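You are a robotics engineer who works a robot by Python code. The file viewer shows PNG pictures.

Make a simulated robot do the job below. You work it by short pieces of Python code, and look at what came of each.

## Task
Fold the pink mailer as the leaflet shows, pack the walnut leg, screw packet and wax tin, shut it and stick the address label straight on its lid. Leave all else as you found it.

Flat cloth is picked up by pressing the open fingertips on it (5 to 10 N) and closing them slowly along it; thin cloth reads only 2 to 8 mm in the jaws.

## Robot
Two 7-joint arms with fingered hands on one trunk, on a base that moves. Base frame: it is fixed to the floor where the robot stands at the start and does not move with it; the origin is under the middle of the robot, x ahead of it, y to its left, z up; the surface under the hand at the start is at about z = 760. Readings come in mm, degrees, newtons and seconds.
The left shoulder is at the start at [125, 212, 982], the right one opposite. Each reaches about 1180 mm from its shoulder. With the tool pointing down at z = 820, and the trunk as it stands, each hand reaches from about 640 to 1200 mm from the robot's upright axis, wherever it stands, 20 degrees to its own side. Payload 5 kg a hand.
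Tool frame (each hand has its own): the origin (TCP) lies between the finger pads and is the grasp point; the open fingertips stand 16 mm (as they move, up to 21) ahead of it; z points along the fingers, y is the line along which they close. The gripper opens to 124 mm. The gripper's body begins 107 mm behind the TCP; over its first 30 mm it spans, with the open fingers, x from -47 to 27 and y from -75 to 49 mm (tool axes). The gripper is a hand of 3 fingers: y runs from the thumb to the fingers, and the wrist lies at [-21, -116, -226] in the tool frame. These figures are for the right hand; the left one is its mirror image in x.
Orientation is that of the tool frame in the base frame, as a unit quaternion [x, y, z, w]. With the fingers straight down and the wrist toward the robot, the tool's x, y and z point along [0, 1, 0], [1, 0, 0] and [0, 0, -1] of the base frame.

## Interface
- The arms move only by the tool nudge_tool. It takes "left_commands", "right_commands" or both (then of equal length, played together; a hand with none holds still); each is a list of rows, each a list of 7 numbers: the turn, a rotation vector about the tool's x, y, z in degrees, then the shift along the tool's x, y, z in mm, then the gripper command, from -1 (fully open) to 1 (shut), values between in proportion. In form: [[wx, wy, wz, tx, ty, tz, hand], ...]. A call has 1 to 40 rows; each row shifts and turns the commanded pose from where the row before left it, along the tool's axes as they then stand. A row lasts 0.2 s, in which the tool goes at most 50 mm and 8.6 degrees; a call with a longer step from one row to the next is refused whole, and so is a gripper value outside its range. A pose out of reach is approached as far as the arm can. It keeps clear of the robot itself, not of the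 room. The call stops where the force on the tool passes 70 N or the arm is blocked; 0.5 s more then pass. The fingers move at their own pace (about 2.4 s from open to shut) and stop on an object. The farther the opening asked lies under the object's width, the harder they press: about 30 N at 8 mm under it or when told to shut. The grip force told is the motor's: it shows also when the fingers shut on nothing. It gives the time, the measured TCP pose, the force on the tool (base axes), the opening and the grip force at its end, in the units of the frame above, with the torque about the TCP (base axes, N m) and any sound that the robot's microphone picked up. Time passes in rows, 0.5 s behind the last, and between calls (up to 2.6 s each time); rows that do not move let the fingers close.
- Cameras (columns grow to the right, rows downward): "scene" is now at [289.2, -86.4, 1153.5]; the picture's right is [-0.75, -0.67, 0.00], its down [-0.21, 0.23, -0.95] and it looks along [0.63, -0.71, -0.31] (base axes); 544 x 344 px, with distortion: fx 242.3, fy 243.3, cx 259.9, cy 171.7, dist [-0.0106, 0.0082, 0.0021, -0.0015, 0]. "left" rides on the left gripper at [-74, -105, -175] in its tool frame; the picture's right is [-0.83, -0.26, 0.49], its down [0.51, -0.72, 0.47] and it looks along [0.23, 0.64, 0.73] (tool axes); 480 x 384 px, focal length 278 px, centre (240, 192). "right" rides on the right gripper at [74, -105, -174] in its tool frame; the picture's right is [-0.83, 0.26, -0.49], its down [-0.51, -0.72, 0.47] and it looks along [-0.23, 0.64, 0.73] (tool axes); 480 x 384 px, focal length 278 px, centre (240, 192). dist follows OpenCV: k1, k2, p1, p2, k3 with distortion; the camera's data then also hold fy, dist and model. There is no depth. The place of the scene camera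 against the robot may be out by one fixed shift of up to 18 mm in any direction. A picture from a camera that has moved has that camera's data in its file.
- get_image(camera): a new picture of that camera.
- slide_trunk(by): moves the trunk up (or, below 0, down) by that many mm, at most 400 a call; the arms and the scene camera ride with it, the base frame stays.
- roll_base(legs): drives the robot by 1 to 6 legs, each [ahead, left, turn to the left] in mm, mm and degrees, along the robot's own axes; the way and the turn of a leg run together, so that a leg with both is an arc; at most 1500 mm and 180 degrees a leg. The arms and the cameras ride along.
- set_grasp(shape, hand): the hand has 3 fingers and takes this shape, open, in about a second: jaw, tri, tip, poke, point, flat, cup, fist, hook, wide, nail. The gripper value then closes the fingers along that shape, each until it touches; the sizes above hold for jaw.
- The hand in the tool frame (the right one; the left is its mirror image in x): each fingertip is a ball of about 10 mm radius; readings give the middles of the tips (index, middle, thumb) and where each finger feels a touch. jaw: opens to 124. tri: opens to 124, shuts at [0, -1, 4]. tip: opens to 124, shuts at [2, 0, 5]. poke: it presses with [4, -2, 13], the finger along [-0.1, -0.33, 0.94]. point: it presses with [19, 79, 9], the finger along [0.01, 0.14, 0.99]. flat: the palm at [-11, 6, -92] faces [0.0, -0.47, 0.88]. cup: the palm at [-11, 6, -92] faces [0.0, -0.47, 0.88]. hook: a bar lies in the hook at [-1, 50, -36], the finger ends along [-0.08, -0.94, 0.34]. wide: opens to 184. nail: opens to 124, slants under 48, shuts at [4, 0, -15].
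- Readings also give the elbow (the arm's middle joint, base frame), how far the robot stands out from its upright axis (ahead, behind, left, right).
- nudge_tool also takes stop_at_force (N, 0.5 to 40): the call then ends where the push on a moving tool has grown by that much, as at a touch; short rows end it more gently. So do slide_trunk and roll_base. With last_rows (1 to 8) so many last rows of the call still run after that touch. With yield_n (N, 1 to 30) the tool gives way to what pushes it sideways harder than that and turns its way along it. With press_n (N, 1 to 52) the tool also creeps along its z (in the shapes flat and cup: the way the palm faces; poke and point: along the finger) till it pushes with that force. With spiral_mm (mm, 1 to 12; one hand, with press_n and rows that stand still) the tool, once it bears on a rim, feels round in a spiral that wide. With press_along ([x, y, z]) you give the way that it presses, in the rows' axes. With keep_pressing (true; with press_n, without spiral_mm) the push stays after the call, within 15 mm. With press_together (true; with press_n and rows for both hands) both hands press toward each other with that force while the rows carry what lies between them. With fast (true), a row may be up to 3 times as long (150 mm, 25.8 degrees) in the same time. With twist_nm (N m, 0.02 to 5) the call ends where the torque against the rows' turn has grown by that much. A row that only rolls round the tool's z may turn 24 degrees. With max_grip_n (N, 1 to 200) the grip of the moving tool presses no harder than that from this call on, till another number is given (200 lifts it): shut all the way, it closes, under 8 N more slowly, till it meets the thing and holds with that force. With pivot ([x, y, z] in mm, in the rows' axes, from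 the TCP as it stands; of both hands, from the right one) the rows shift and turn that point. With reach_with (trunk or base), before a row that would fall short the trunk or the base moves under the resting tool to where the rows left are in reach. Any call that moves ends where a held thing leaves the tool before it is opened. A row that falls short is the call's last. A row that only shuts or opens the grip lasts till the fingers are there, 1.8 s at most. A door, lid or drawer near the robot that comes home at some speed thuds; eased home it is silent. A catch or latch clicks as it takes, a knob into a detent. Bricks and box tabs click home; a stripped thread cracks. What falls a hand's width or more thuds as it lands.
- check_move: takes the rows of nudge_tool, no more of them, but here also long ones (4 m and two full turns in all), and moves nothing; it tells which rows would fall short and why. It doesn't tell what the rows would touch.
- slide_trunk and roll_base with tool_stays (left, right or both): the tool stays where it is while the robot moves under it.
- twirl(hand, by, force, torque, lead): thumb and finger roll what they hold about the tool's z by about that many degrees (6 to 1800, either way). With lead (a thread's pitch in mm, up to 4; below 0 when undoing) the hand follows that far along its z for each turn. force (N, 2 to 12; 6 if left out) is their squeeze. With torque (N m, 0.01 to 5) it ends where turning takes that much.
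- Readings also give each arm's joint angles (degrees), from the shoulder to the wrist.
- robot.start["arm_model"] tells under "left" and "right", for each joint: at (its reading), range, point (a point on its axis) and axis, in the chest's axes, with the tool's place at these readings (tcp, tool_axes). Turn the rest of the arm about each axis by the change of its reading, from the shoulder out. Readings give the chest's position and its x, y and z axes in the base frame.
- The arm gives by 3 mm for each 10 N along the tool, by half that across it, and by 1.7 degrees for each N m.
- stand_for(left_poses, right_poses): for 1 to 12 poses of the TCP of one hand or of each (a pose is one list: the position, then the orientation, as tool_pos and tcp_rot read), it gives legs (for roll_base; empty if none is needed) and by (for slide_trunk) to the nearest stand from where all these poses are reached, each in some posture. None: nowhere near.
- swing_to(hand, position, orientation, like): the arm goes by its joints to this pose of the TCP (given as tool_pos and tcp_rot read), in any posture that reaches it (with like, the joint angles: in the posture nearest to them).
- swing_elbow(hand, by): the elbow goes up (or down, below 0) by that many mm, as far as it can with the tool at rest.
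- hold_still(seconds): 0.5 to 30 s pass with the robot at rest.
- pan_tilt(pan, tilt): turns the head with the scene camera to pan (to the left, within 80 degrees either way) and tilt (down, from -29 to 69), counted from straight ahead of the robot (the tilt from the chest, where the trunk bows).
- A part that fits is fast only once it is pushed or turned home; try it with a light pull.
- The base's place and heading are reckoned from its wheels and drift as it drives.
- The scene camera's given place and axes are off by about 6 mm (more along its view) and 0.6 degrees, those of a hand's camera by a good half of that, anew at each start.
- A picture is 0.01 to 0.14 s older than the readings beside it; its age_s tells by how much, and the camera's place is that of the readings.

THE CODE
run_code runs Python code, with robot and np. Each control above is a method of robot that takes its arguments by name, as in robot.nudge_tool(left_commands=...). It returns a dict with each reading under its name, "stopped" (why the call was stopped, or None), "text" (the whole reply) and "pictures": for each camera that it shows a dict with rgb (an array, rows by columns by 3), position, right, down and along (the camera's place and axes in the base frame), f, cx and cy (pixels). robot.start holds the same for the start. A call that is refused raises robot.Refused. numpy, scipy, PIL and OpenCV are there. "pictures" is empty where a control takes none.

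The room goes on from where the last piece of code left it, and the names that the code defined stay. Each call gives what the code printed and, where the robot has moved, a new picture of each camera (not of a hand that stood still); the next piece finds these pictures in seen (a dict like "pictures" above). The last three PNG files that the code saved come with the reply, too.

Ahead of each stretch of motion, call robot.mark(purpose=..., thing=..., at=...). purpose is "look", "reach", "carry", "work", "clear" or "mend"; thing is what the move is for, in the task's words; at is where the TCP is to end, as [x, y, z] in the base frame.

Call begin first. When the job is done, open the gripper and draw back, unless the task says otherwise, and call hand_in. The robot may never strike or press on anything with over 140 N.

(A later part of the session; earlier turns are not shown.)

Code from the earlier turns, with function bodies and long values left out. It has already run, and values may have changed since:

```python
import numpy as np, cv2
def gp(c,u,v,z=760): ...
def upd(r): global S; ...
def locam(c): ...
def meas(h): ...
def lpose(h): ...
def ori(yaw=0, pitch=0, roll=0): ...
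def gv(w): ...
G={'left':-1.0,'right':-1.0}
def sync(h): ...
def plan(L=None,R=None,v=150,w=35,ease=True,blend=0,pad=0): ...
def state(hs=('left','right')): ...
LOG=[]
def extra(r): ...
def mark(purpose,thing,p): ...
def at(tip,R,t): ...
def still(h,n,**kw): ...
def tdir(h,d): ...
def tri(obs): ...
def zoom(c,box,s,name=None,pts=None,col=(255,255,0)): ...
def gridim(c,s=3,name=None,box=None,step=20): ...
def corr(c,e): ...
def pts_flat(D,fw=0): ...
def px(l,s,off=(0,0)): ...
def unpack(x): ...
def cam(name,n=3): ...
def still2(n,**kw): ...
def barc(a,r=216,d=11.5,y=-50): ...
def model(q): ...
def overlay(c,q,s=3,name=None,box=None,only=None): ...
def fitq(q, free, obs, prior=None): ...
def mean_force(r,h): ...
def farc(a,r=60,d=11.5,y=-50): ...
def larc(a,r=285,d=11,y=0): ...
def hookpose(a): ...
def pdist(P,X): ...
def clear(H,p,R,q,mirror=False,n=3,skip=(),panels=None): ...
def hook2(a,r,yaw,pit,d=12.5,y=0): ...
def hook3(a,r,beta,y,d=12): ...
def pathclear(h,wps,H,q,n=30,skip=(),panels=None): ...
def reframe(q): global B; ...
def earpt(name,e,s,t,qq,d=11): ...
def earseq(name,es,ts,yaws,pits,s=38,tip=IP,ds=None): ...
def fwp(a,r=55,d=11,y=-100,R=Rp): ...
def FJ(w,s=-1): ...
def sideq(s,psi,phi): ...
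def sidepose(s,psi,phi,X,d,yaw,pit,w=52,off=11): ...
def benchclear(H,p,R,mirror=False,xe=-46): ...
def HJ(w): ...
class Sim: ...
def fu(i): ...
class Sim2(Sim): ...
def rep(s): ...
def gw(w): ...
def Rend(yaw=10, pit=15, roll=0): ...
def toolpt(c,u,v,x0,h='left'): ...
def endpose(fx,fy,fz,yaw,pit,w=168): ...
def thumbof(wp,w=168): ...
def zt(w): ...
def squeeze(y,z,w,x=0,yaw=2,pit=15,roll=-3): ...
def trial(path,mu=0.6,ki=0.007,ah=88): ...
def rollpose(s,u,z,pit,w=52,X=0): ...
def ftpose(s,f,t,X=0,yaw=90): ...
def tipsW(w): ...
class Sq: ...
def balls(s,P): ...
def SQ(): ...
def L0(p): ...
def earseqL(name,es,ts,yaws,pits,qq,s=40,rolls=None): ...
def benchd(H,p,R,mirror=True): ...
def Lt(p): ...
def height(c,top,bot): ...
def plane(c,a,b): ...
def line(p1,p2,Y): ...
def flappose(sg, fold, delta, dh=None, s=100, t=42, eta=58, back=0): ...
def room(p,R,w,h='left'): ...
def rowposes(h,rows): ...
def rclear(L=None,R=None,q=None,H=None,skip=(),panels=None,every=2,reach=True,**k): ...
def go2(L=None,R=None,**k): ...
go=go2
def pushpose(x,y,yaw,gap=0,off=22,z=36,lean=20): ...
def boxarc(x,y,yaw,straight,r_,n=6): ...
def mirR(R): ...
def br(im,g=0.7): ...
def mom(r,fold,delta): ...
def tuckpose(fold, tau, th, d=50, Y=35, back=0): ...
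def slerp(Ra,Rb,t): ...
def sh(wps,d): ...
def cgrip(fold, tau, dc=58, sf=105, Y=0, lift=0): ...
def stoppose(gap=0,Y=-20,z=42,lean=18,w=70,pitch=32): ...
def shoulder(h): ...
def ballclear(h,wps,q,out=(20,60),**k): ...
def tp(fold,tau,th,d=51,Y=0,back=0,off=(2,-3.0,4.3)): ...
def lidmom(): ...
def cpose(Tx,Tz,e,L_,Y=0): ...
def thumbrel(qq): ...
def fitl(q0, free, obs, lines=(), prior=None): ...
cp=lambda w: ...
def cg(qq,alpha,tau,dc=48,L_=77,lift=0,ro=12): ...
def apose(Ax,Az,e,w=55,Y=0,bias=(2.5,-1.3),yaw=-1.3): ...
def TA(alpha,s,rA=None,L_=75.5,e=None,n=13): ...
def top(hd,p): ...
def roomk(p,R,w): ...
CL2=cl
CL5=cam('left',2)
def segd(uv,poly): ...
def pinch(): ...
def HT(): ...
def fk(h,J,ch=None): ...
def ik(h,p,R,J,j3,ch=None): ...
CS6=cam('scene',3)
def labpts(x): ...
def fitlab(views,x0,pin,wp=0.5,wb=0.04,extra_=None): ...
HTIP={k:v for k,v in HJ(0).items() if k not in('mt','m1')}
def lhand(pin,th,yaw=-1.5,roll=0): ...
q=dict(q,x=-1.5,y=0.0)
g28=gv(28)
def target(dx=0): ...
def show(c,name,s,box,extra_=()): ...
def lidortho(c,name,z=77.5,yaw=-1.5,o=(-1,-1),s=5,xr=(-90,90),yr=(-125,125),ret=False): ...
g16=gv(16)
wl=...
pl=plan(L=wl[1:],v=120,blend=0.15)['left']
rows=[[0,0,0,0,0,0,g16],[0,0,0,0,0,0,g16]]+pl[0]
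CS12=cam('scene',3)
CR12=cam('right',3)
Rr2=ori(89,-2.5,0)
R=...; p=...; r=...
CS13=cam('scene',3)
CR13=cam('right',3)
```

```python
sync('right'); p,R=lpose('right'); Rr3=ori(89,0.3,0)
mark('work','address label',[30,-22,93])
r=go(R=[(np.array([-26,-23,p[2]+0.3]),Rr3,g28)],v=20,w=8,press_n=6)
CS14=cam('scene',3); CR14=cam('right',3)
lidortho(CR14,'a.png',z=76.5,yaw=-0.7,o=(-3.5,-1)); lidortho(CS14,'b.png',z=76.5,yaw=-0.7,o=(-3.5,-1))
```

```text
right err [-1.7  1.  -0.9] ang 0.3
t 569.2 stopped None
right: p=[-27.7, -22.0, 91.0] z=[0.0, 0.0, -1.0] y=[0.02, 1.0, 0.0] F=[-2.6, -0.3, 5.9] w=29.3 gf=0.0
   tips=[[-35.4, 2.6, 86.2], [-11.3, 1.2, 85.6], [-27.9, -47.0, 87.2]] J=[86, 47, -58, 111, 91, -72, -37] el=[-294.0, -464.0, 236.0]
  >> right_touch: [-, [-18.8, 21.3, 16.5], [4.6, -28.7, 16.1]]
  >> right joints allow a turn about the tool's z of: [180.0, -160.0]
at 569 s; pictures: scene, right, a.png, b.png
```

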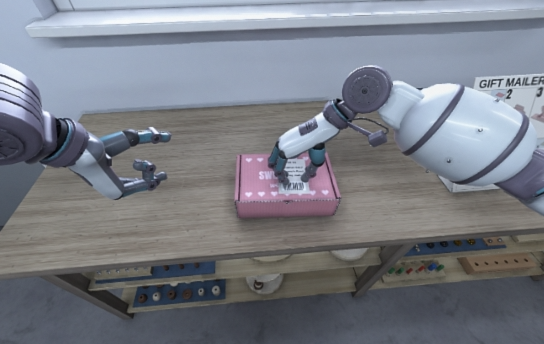

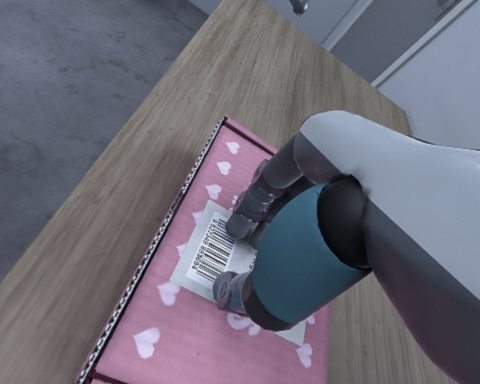

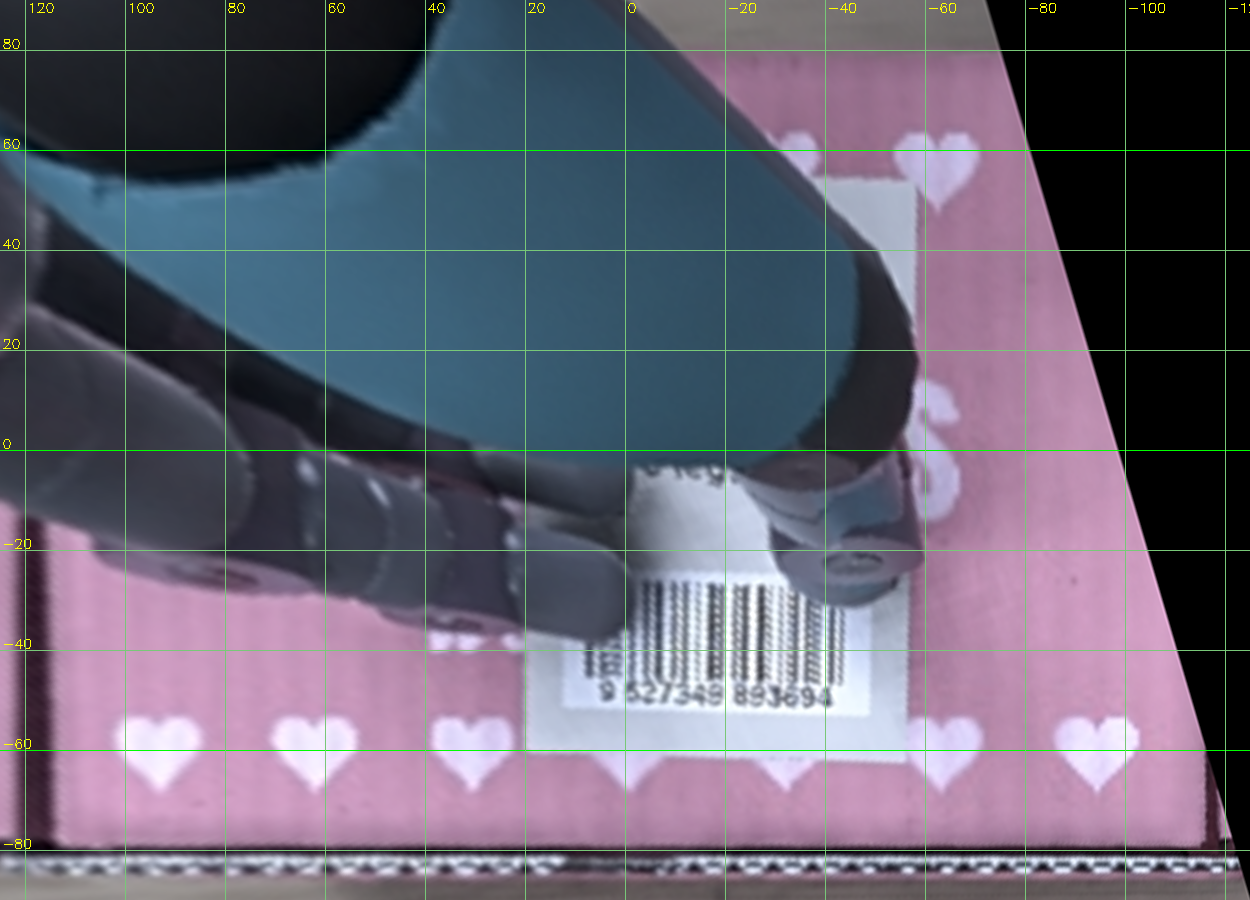

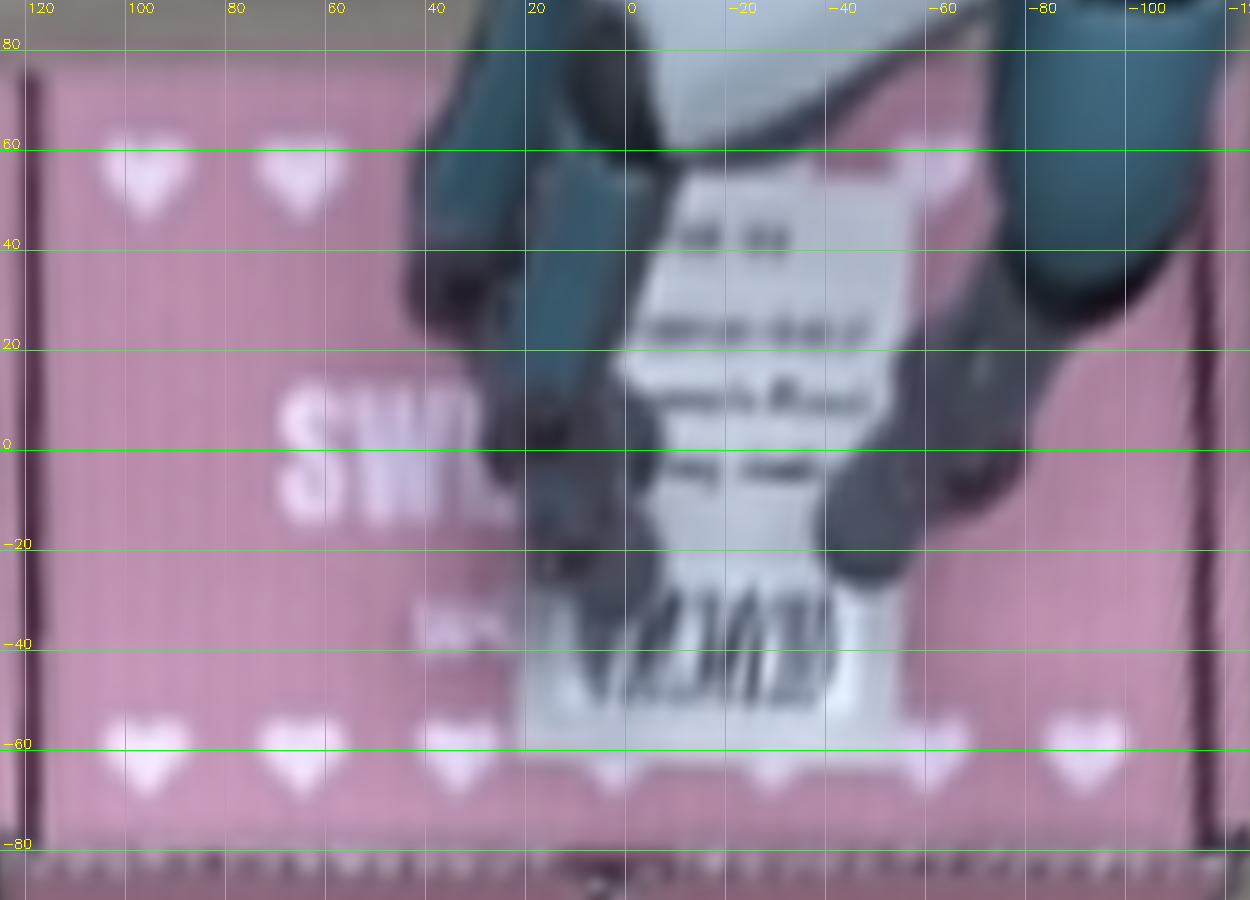

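```python
sync('right'); p,R=lpose('right')
mark('work','address label',[31,-23,93])
r=go(R=[(np.array([32,-23,p[2]+1.8]),Rr3,g28)],v=30,press_n=6,pad=2)
sync('right'); p,R=lpose('right')
wr=[(p+[0,-3,30],R,g28),(np.array([5,-90,165.]),ori(86,0,0),gv(60)),(np.array([-25,-175,185.]),ori(80,0,0),-1.0)]
rclear(R=wr,q=dict(q,x=-4,yaw=-0.7),v=130,blend=0.15); ballclear('right',wr,q,v=130,blend=0.15)
```

```text
right err [ 0.5 -0.7  0.1] ang 0.4
t 571.9 stopped None
right: p=[32.5, -23.7, 92.9] z=[-0.01, 0.0, -1.0] y=[0.02, 1.0, 0.0] F=[-3.0, -0.1, 6.7] w=27.1 gf=0.1
   tips=[[24.9, -0.3, 87.8], [47.7, -0.0, 87.1], [31.4, -48.0, 89.3]] J=[89, 42, -58, 101, 93, -74, -42] el=[-264.0, -440.0, 236.0]
  >> left_mean force: [-0.31, -0.32, -0.37]
  >> right_mean force: [-2.27, 0.44, 6.69]
  >> right_touch: [-, [-18.0, 21.2, 15.9], [6.0, -29.7, 16.2]]
  >> right joints allow a turn about the tool's z of: [190.0, -150.0]
right 12 rows; min box (7, 'mt', 'lid') leaflet 223 bench 84
    13mt/lid 34mt/lid 48mt/lid 61mt/lid 71tt/soR 76mt/lid 79mt/lid 83mt/lid 86mt/lid 89mt/lid 92mt/lid 93mt/stR
every row is in reach
right fingertips at the last pose, as now bent (base frame): [[522.0, -1066.0, 937.0], [545.0, -1071.0, 937.0], [515.0, -1113.0, 938.0]]
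right forearm box/leaflet/bench [ 72. 204. 134.] end [194. 213. 187.]
at 572 s; pictures: scene, right
```

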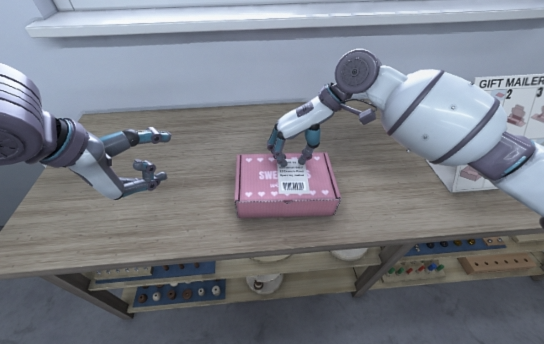

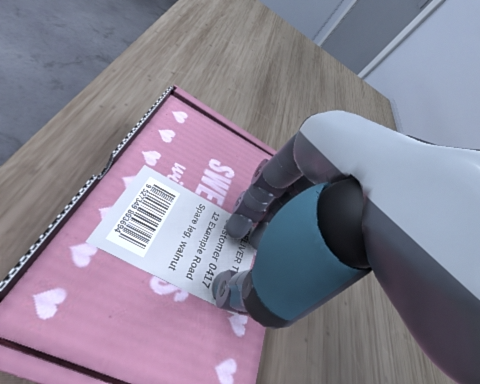

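```python
mark('clear','address label',wr[-1][0])
pL,RLh=lpose('left')
r=go(L=[(pL,RLh,-1.0)],R=wr,v=130,blend=0.15)
CS15=cam('scene',4); CR15=cam('right',3); CL15=cam('left',3)
lidortho(CR15,'a.png',z=76.5,yaw=-0.7,o=(-3.5,-1),s=4,xr=(-110,100),yr=(-150,150)); gridim(CS15,8,'b.png',box=(215,130,365,235),step=10); gridim(CR15,2,'c.png')
```

```text
left err [-0.4  1.2 -0.8] ang 0.0
right err [ 2.5  0.6 -2.5] ang 0.4
t 574.8 stopped None
left: p=[-60.6, 266.1, 204.8] z=[0.69, -0.58, -0.42] y=[-0.32, 0.28, -0.91] F=[0.9, -0.2, 0.0] w=117.8 gf=0.0
   tips=[[-80.6, 283.5, 140.1], [-106.4, 288.4, 232.8], [-35.5, 245.3, 269.2]] J=[112, 75, -82, 141, 74, -66, -150] el=[-396.0, 742.0, 397.0]
right: p=[-22.5, -174.4, 182.5] z=[0.0, 0.0, -1.0] y=[0.17, 0.99, 0.0] F=[0.6, -0.1, 1.0] w=78.6 gf=0.0
   tips=[[-21.6, -124.2, 177.6], [1.8, -127.5, 177.4], [-31.5, -224.7, 178.7]] J=[87, 62, -48, 111, 102, -76, -40] el=[-370.0, -544.0, 295.0]
  >> left joints allow a turn about the tool's z of: [10.0, -100.0]
  >> right joints allow a turn about the tool's z of: [180.0, -150.0]
at 576 s; pictures: scene, right, left, a.png, b.png, c.png
```

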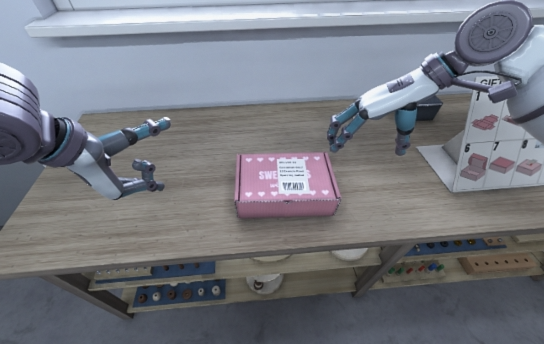

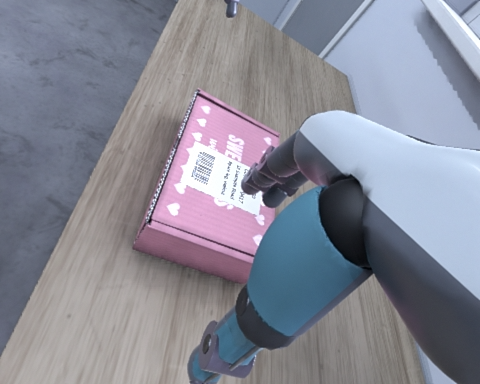

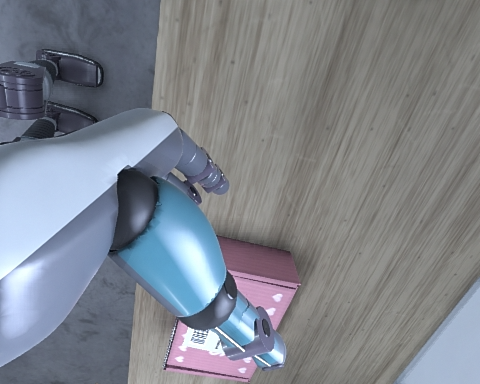

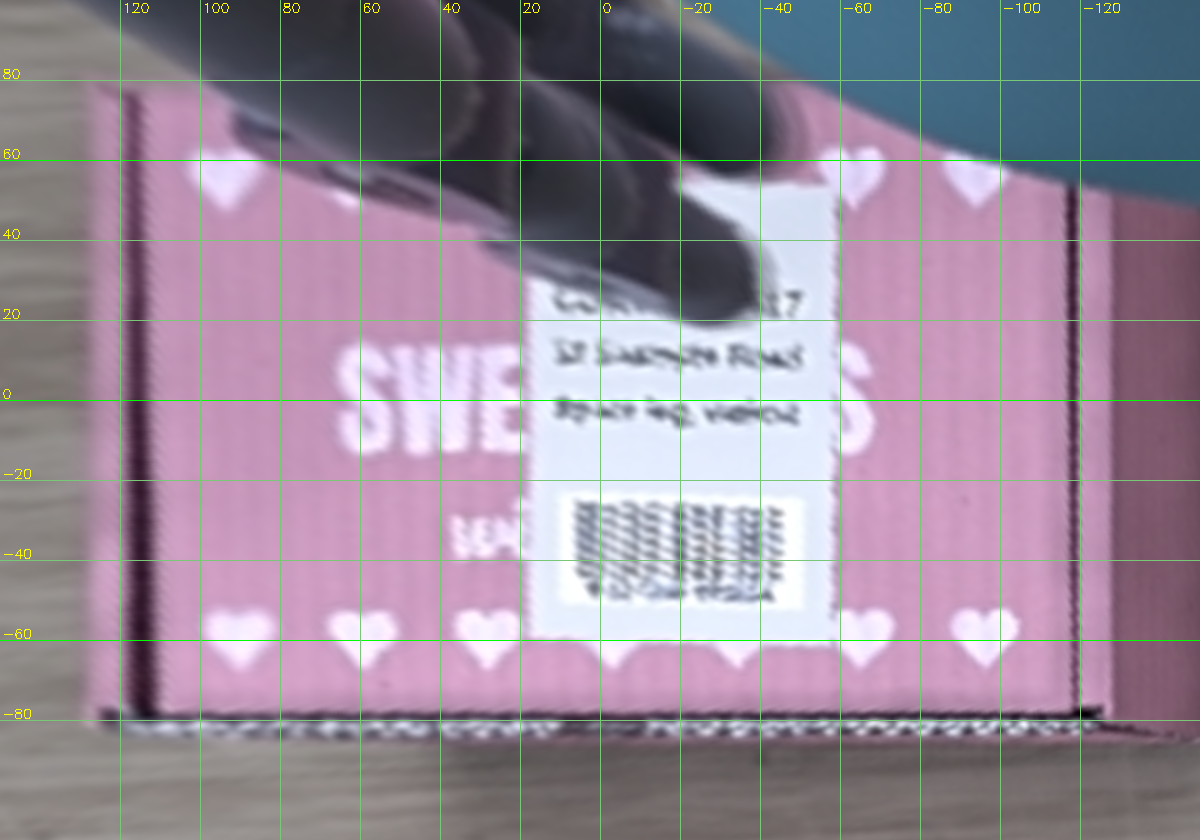

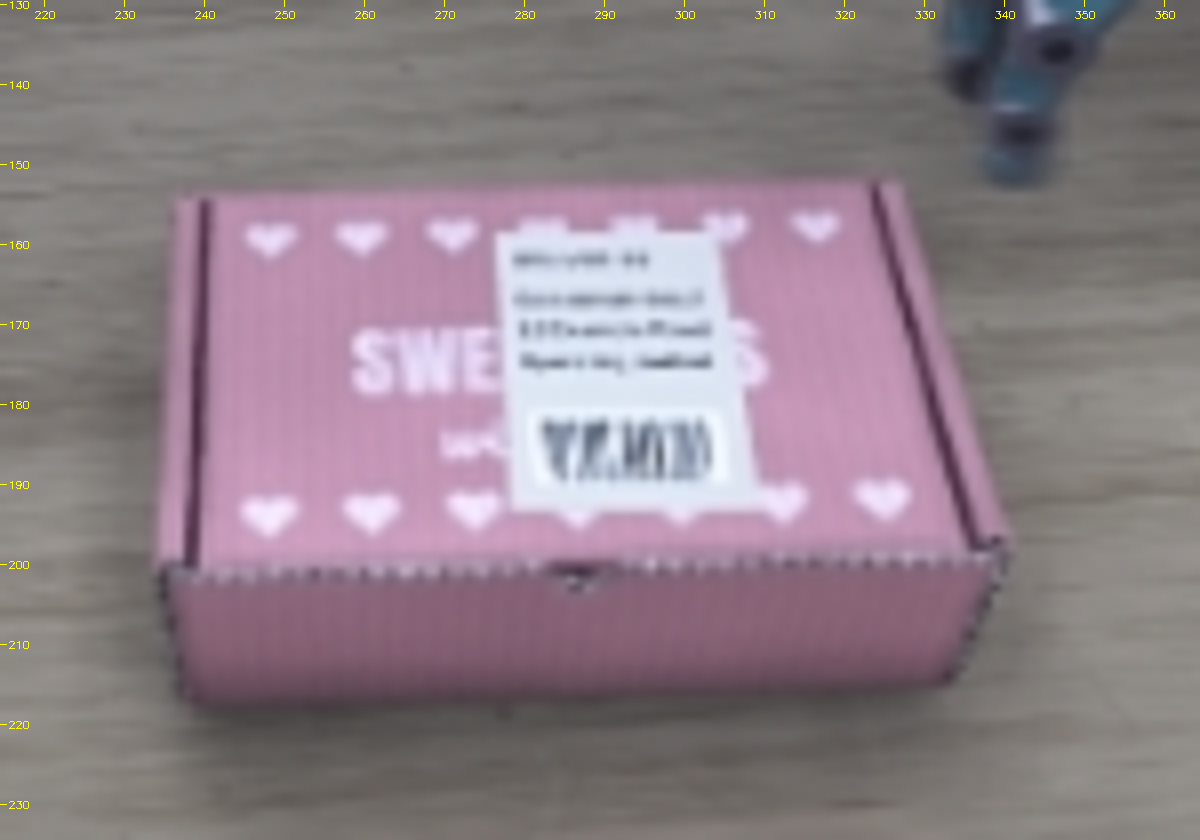

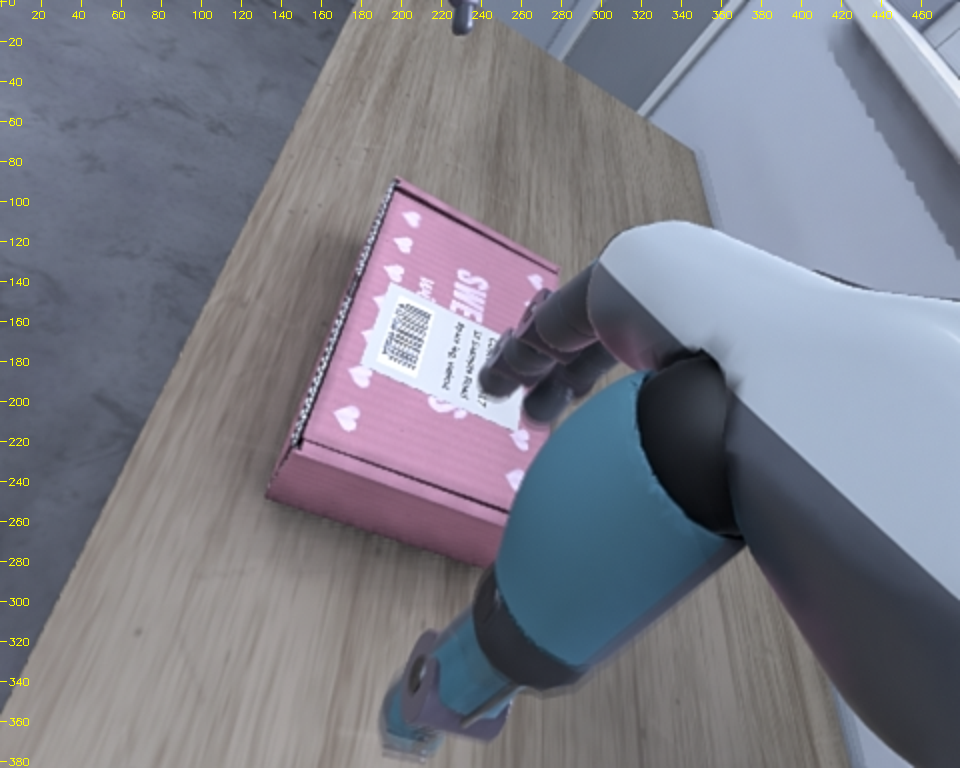

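```python
CS16=cam('scene',6); CR16=cam('right',4)
d=np.abs(CS16['rgb'][150:220,230:330].astype(float)-CS15['rgb'][150:220,230:330]).mean(); print('mean change on the box',d)
s16=locam(CS16); r16=locam(CR16)
overlay(CR16,dict(q,x=-4,yaw=-0.7,y=-1),4,'a.png',box=(110,70,310,300),only=('lid','fw','so'))
lidortho(CS16,'b.png',z=76.5,yaw=-0.7,o=(-3.5,-1),s=4,xr=(-110,100),yr=(-150,150))
print('dispenser foot before/after peeling',gp(locam(CL2),271,178.7,0).round(),gp(locam(CL5),266,150.5,0).round())
print('leaflet foot before/now',gp(locam(CS6),354,195,0).round(),gp(s16,453.5,192,0).round())
gridim(CS16,2,'c.png',step=40)
```

```text
mean change on the box 0.7304761904761905
dispenser foot before/after peeling [ 301. -479.    0.] [ 301. -480.    0.]
leaflet foot before/now [ -24. -476.    0.] [ -24. -486.    0.]
at 579 s; pictures: a.png, b.png, c.png
```

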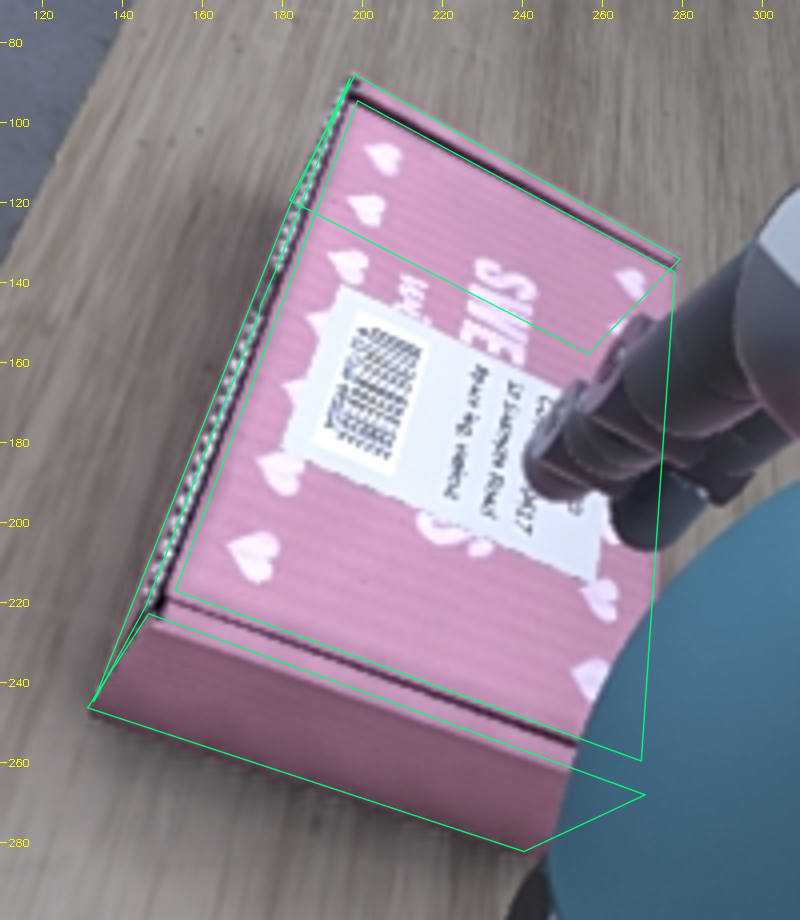

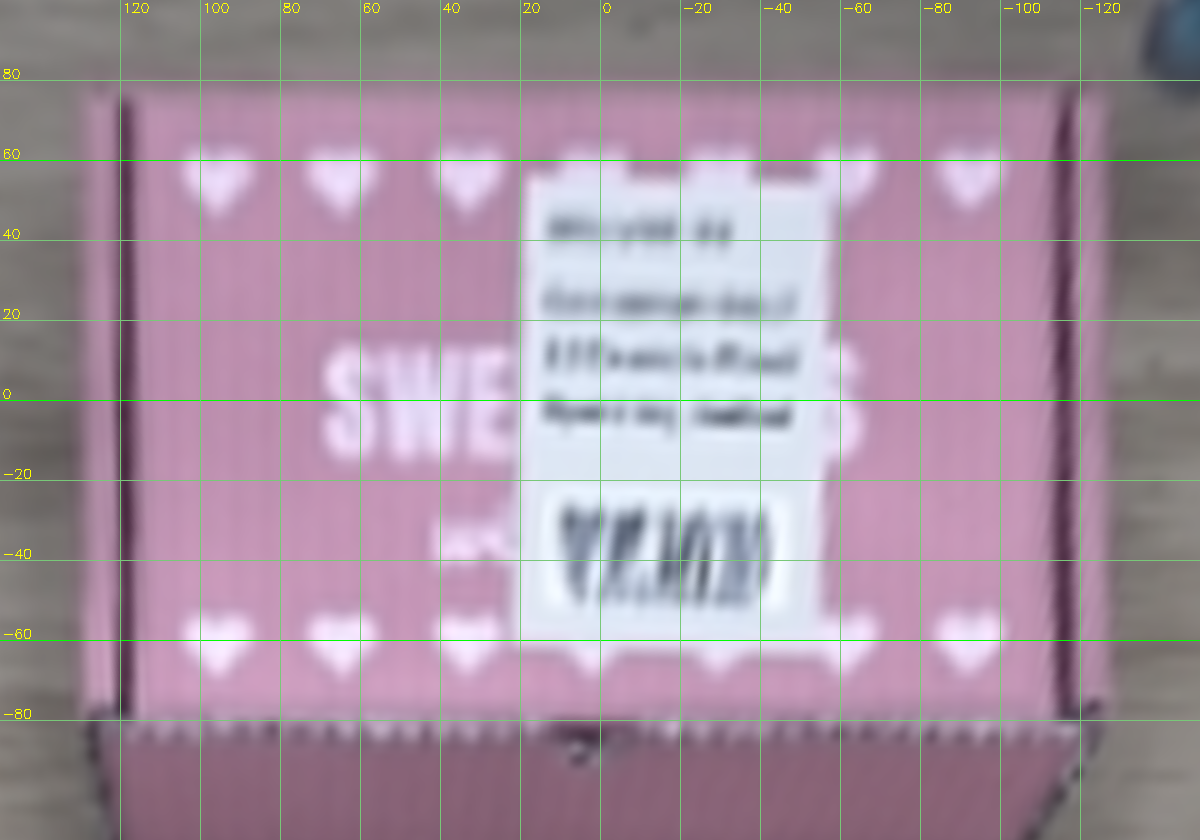

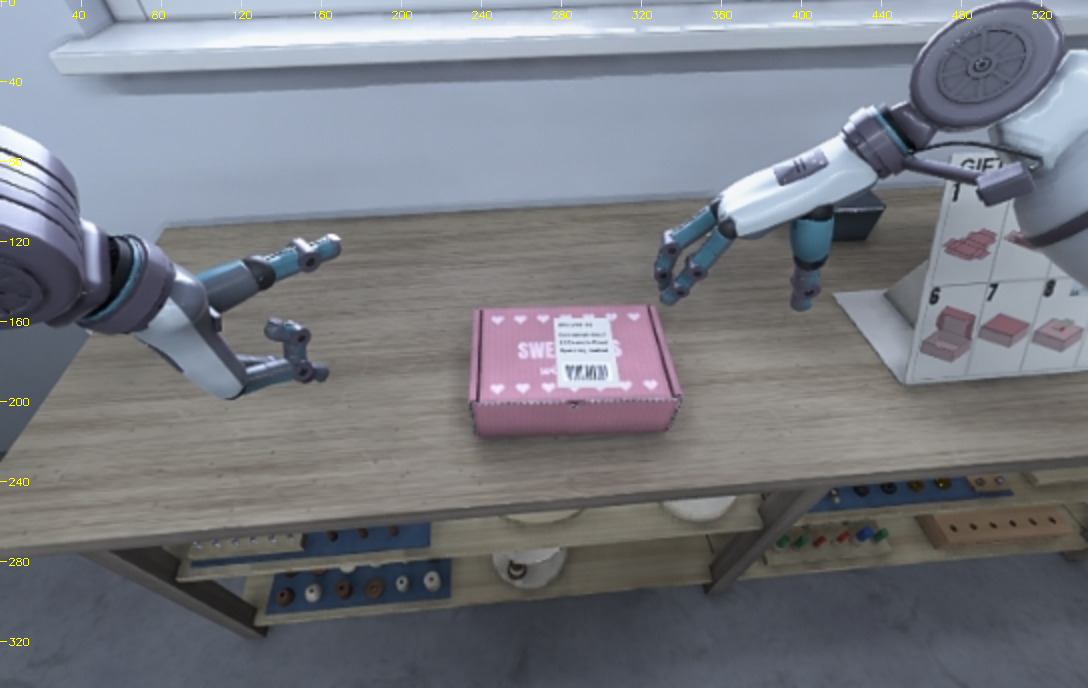

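Request:
hand_in()

```text
Handed in.
```

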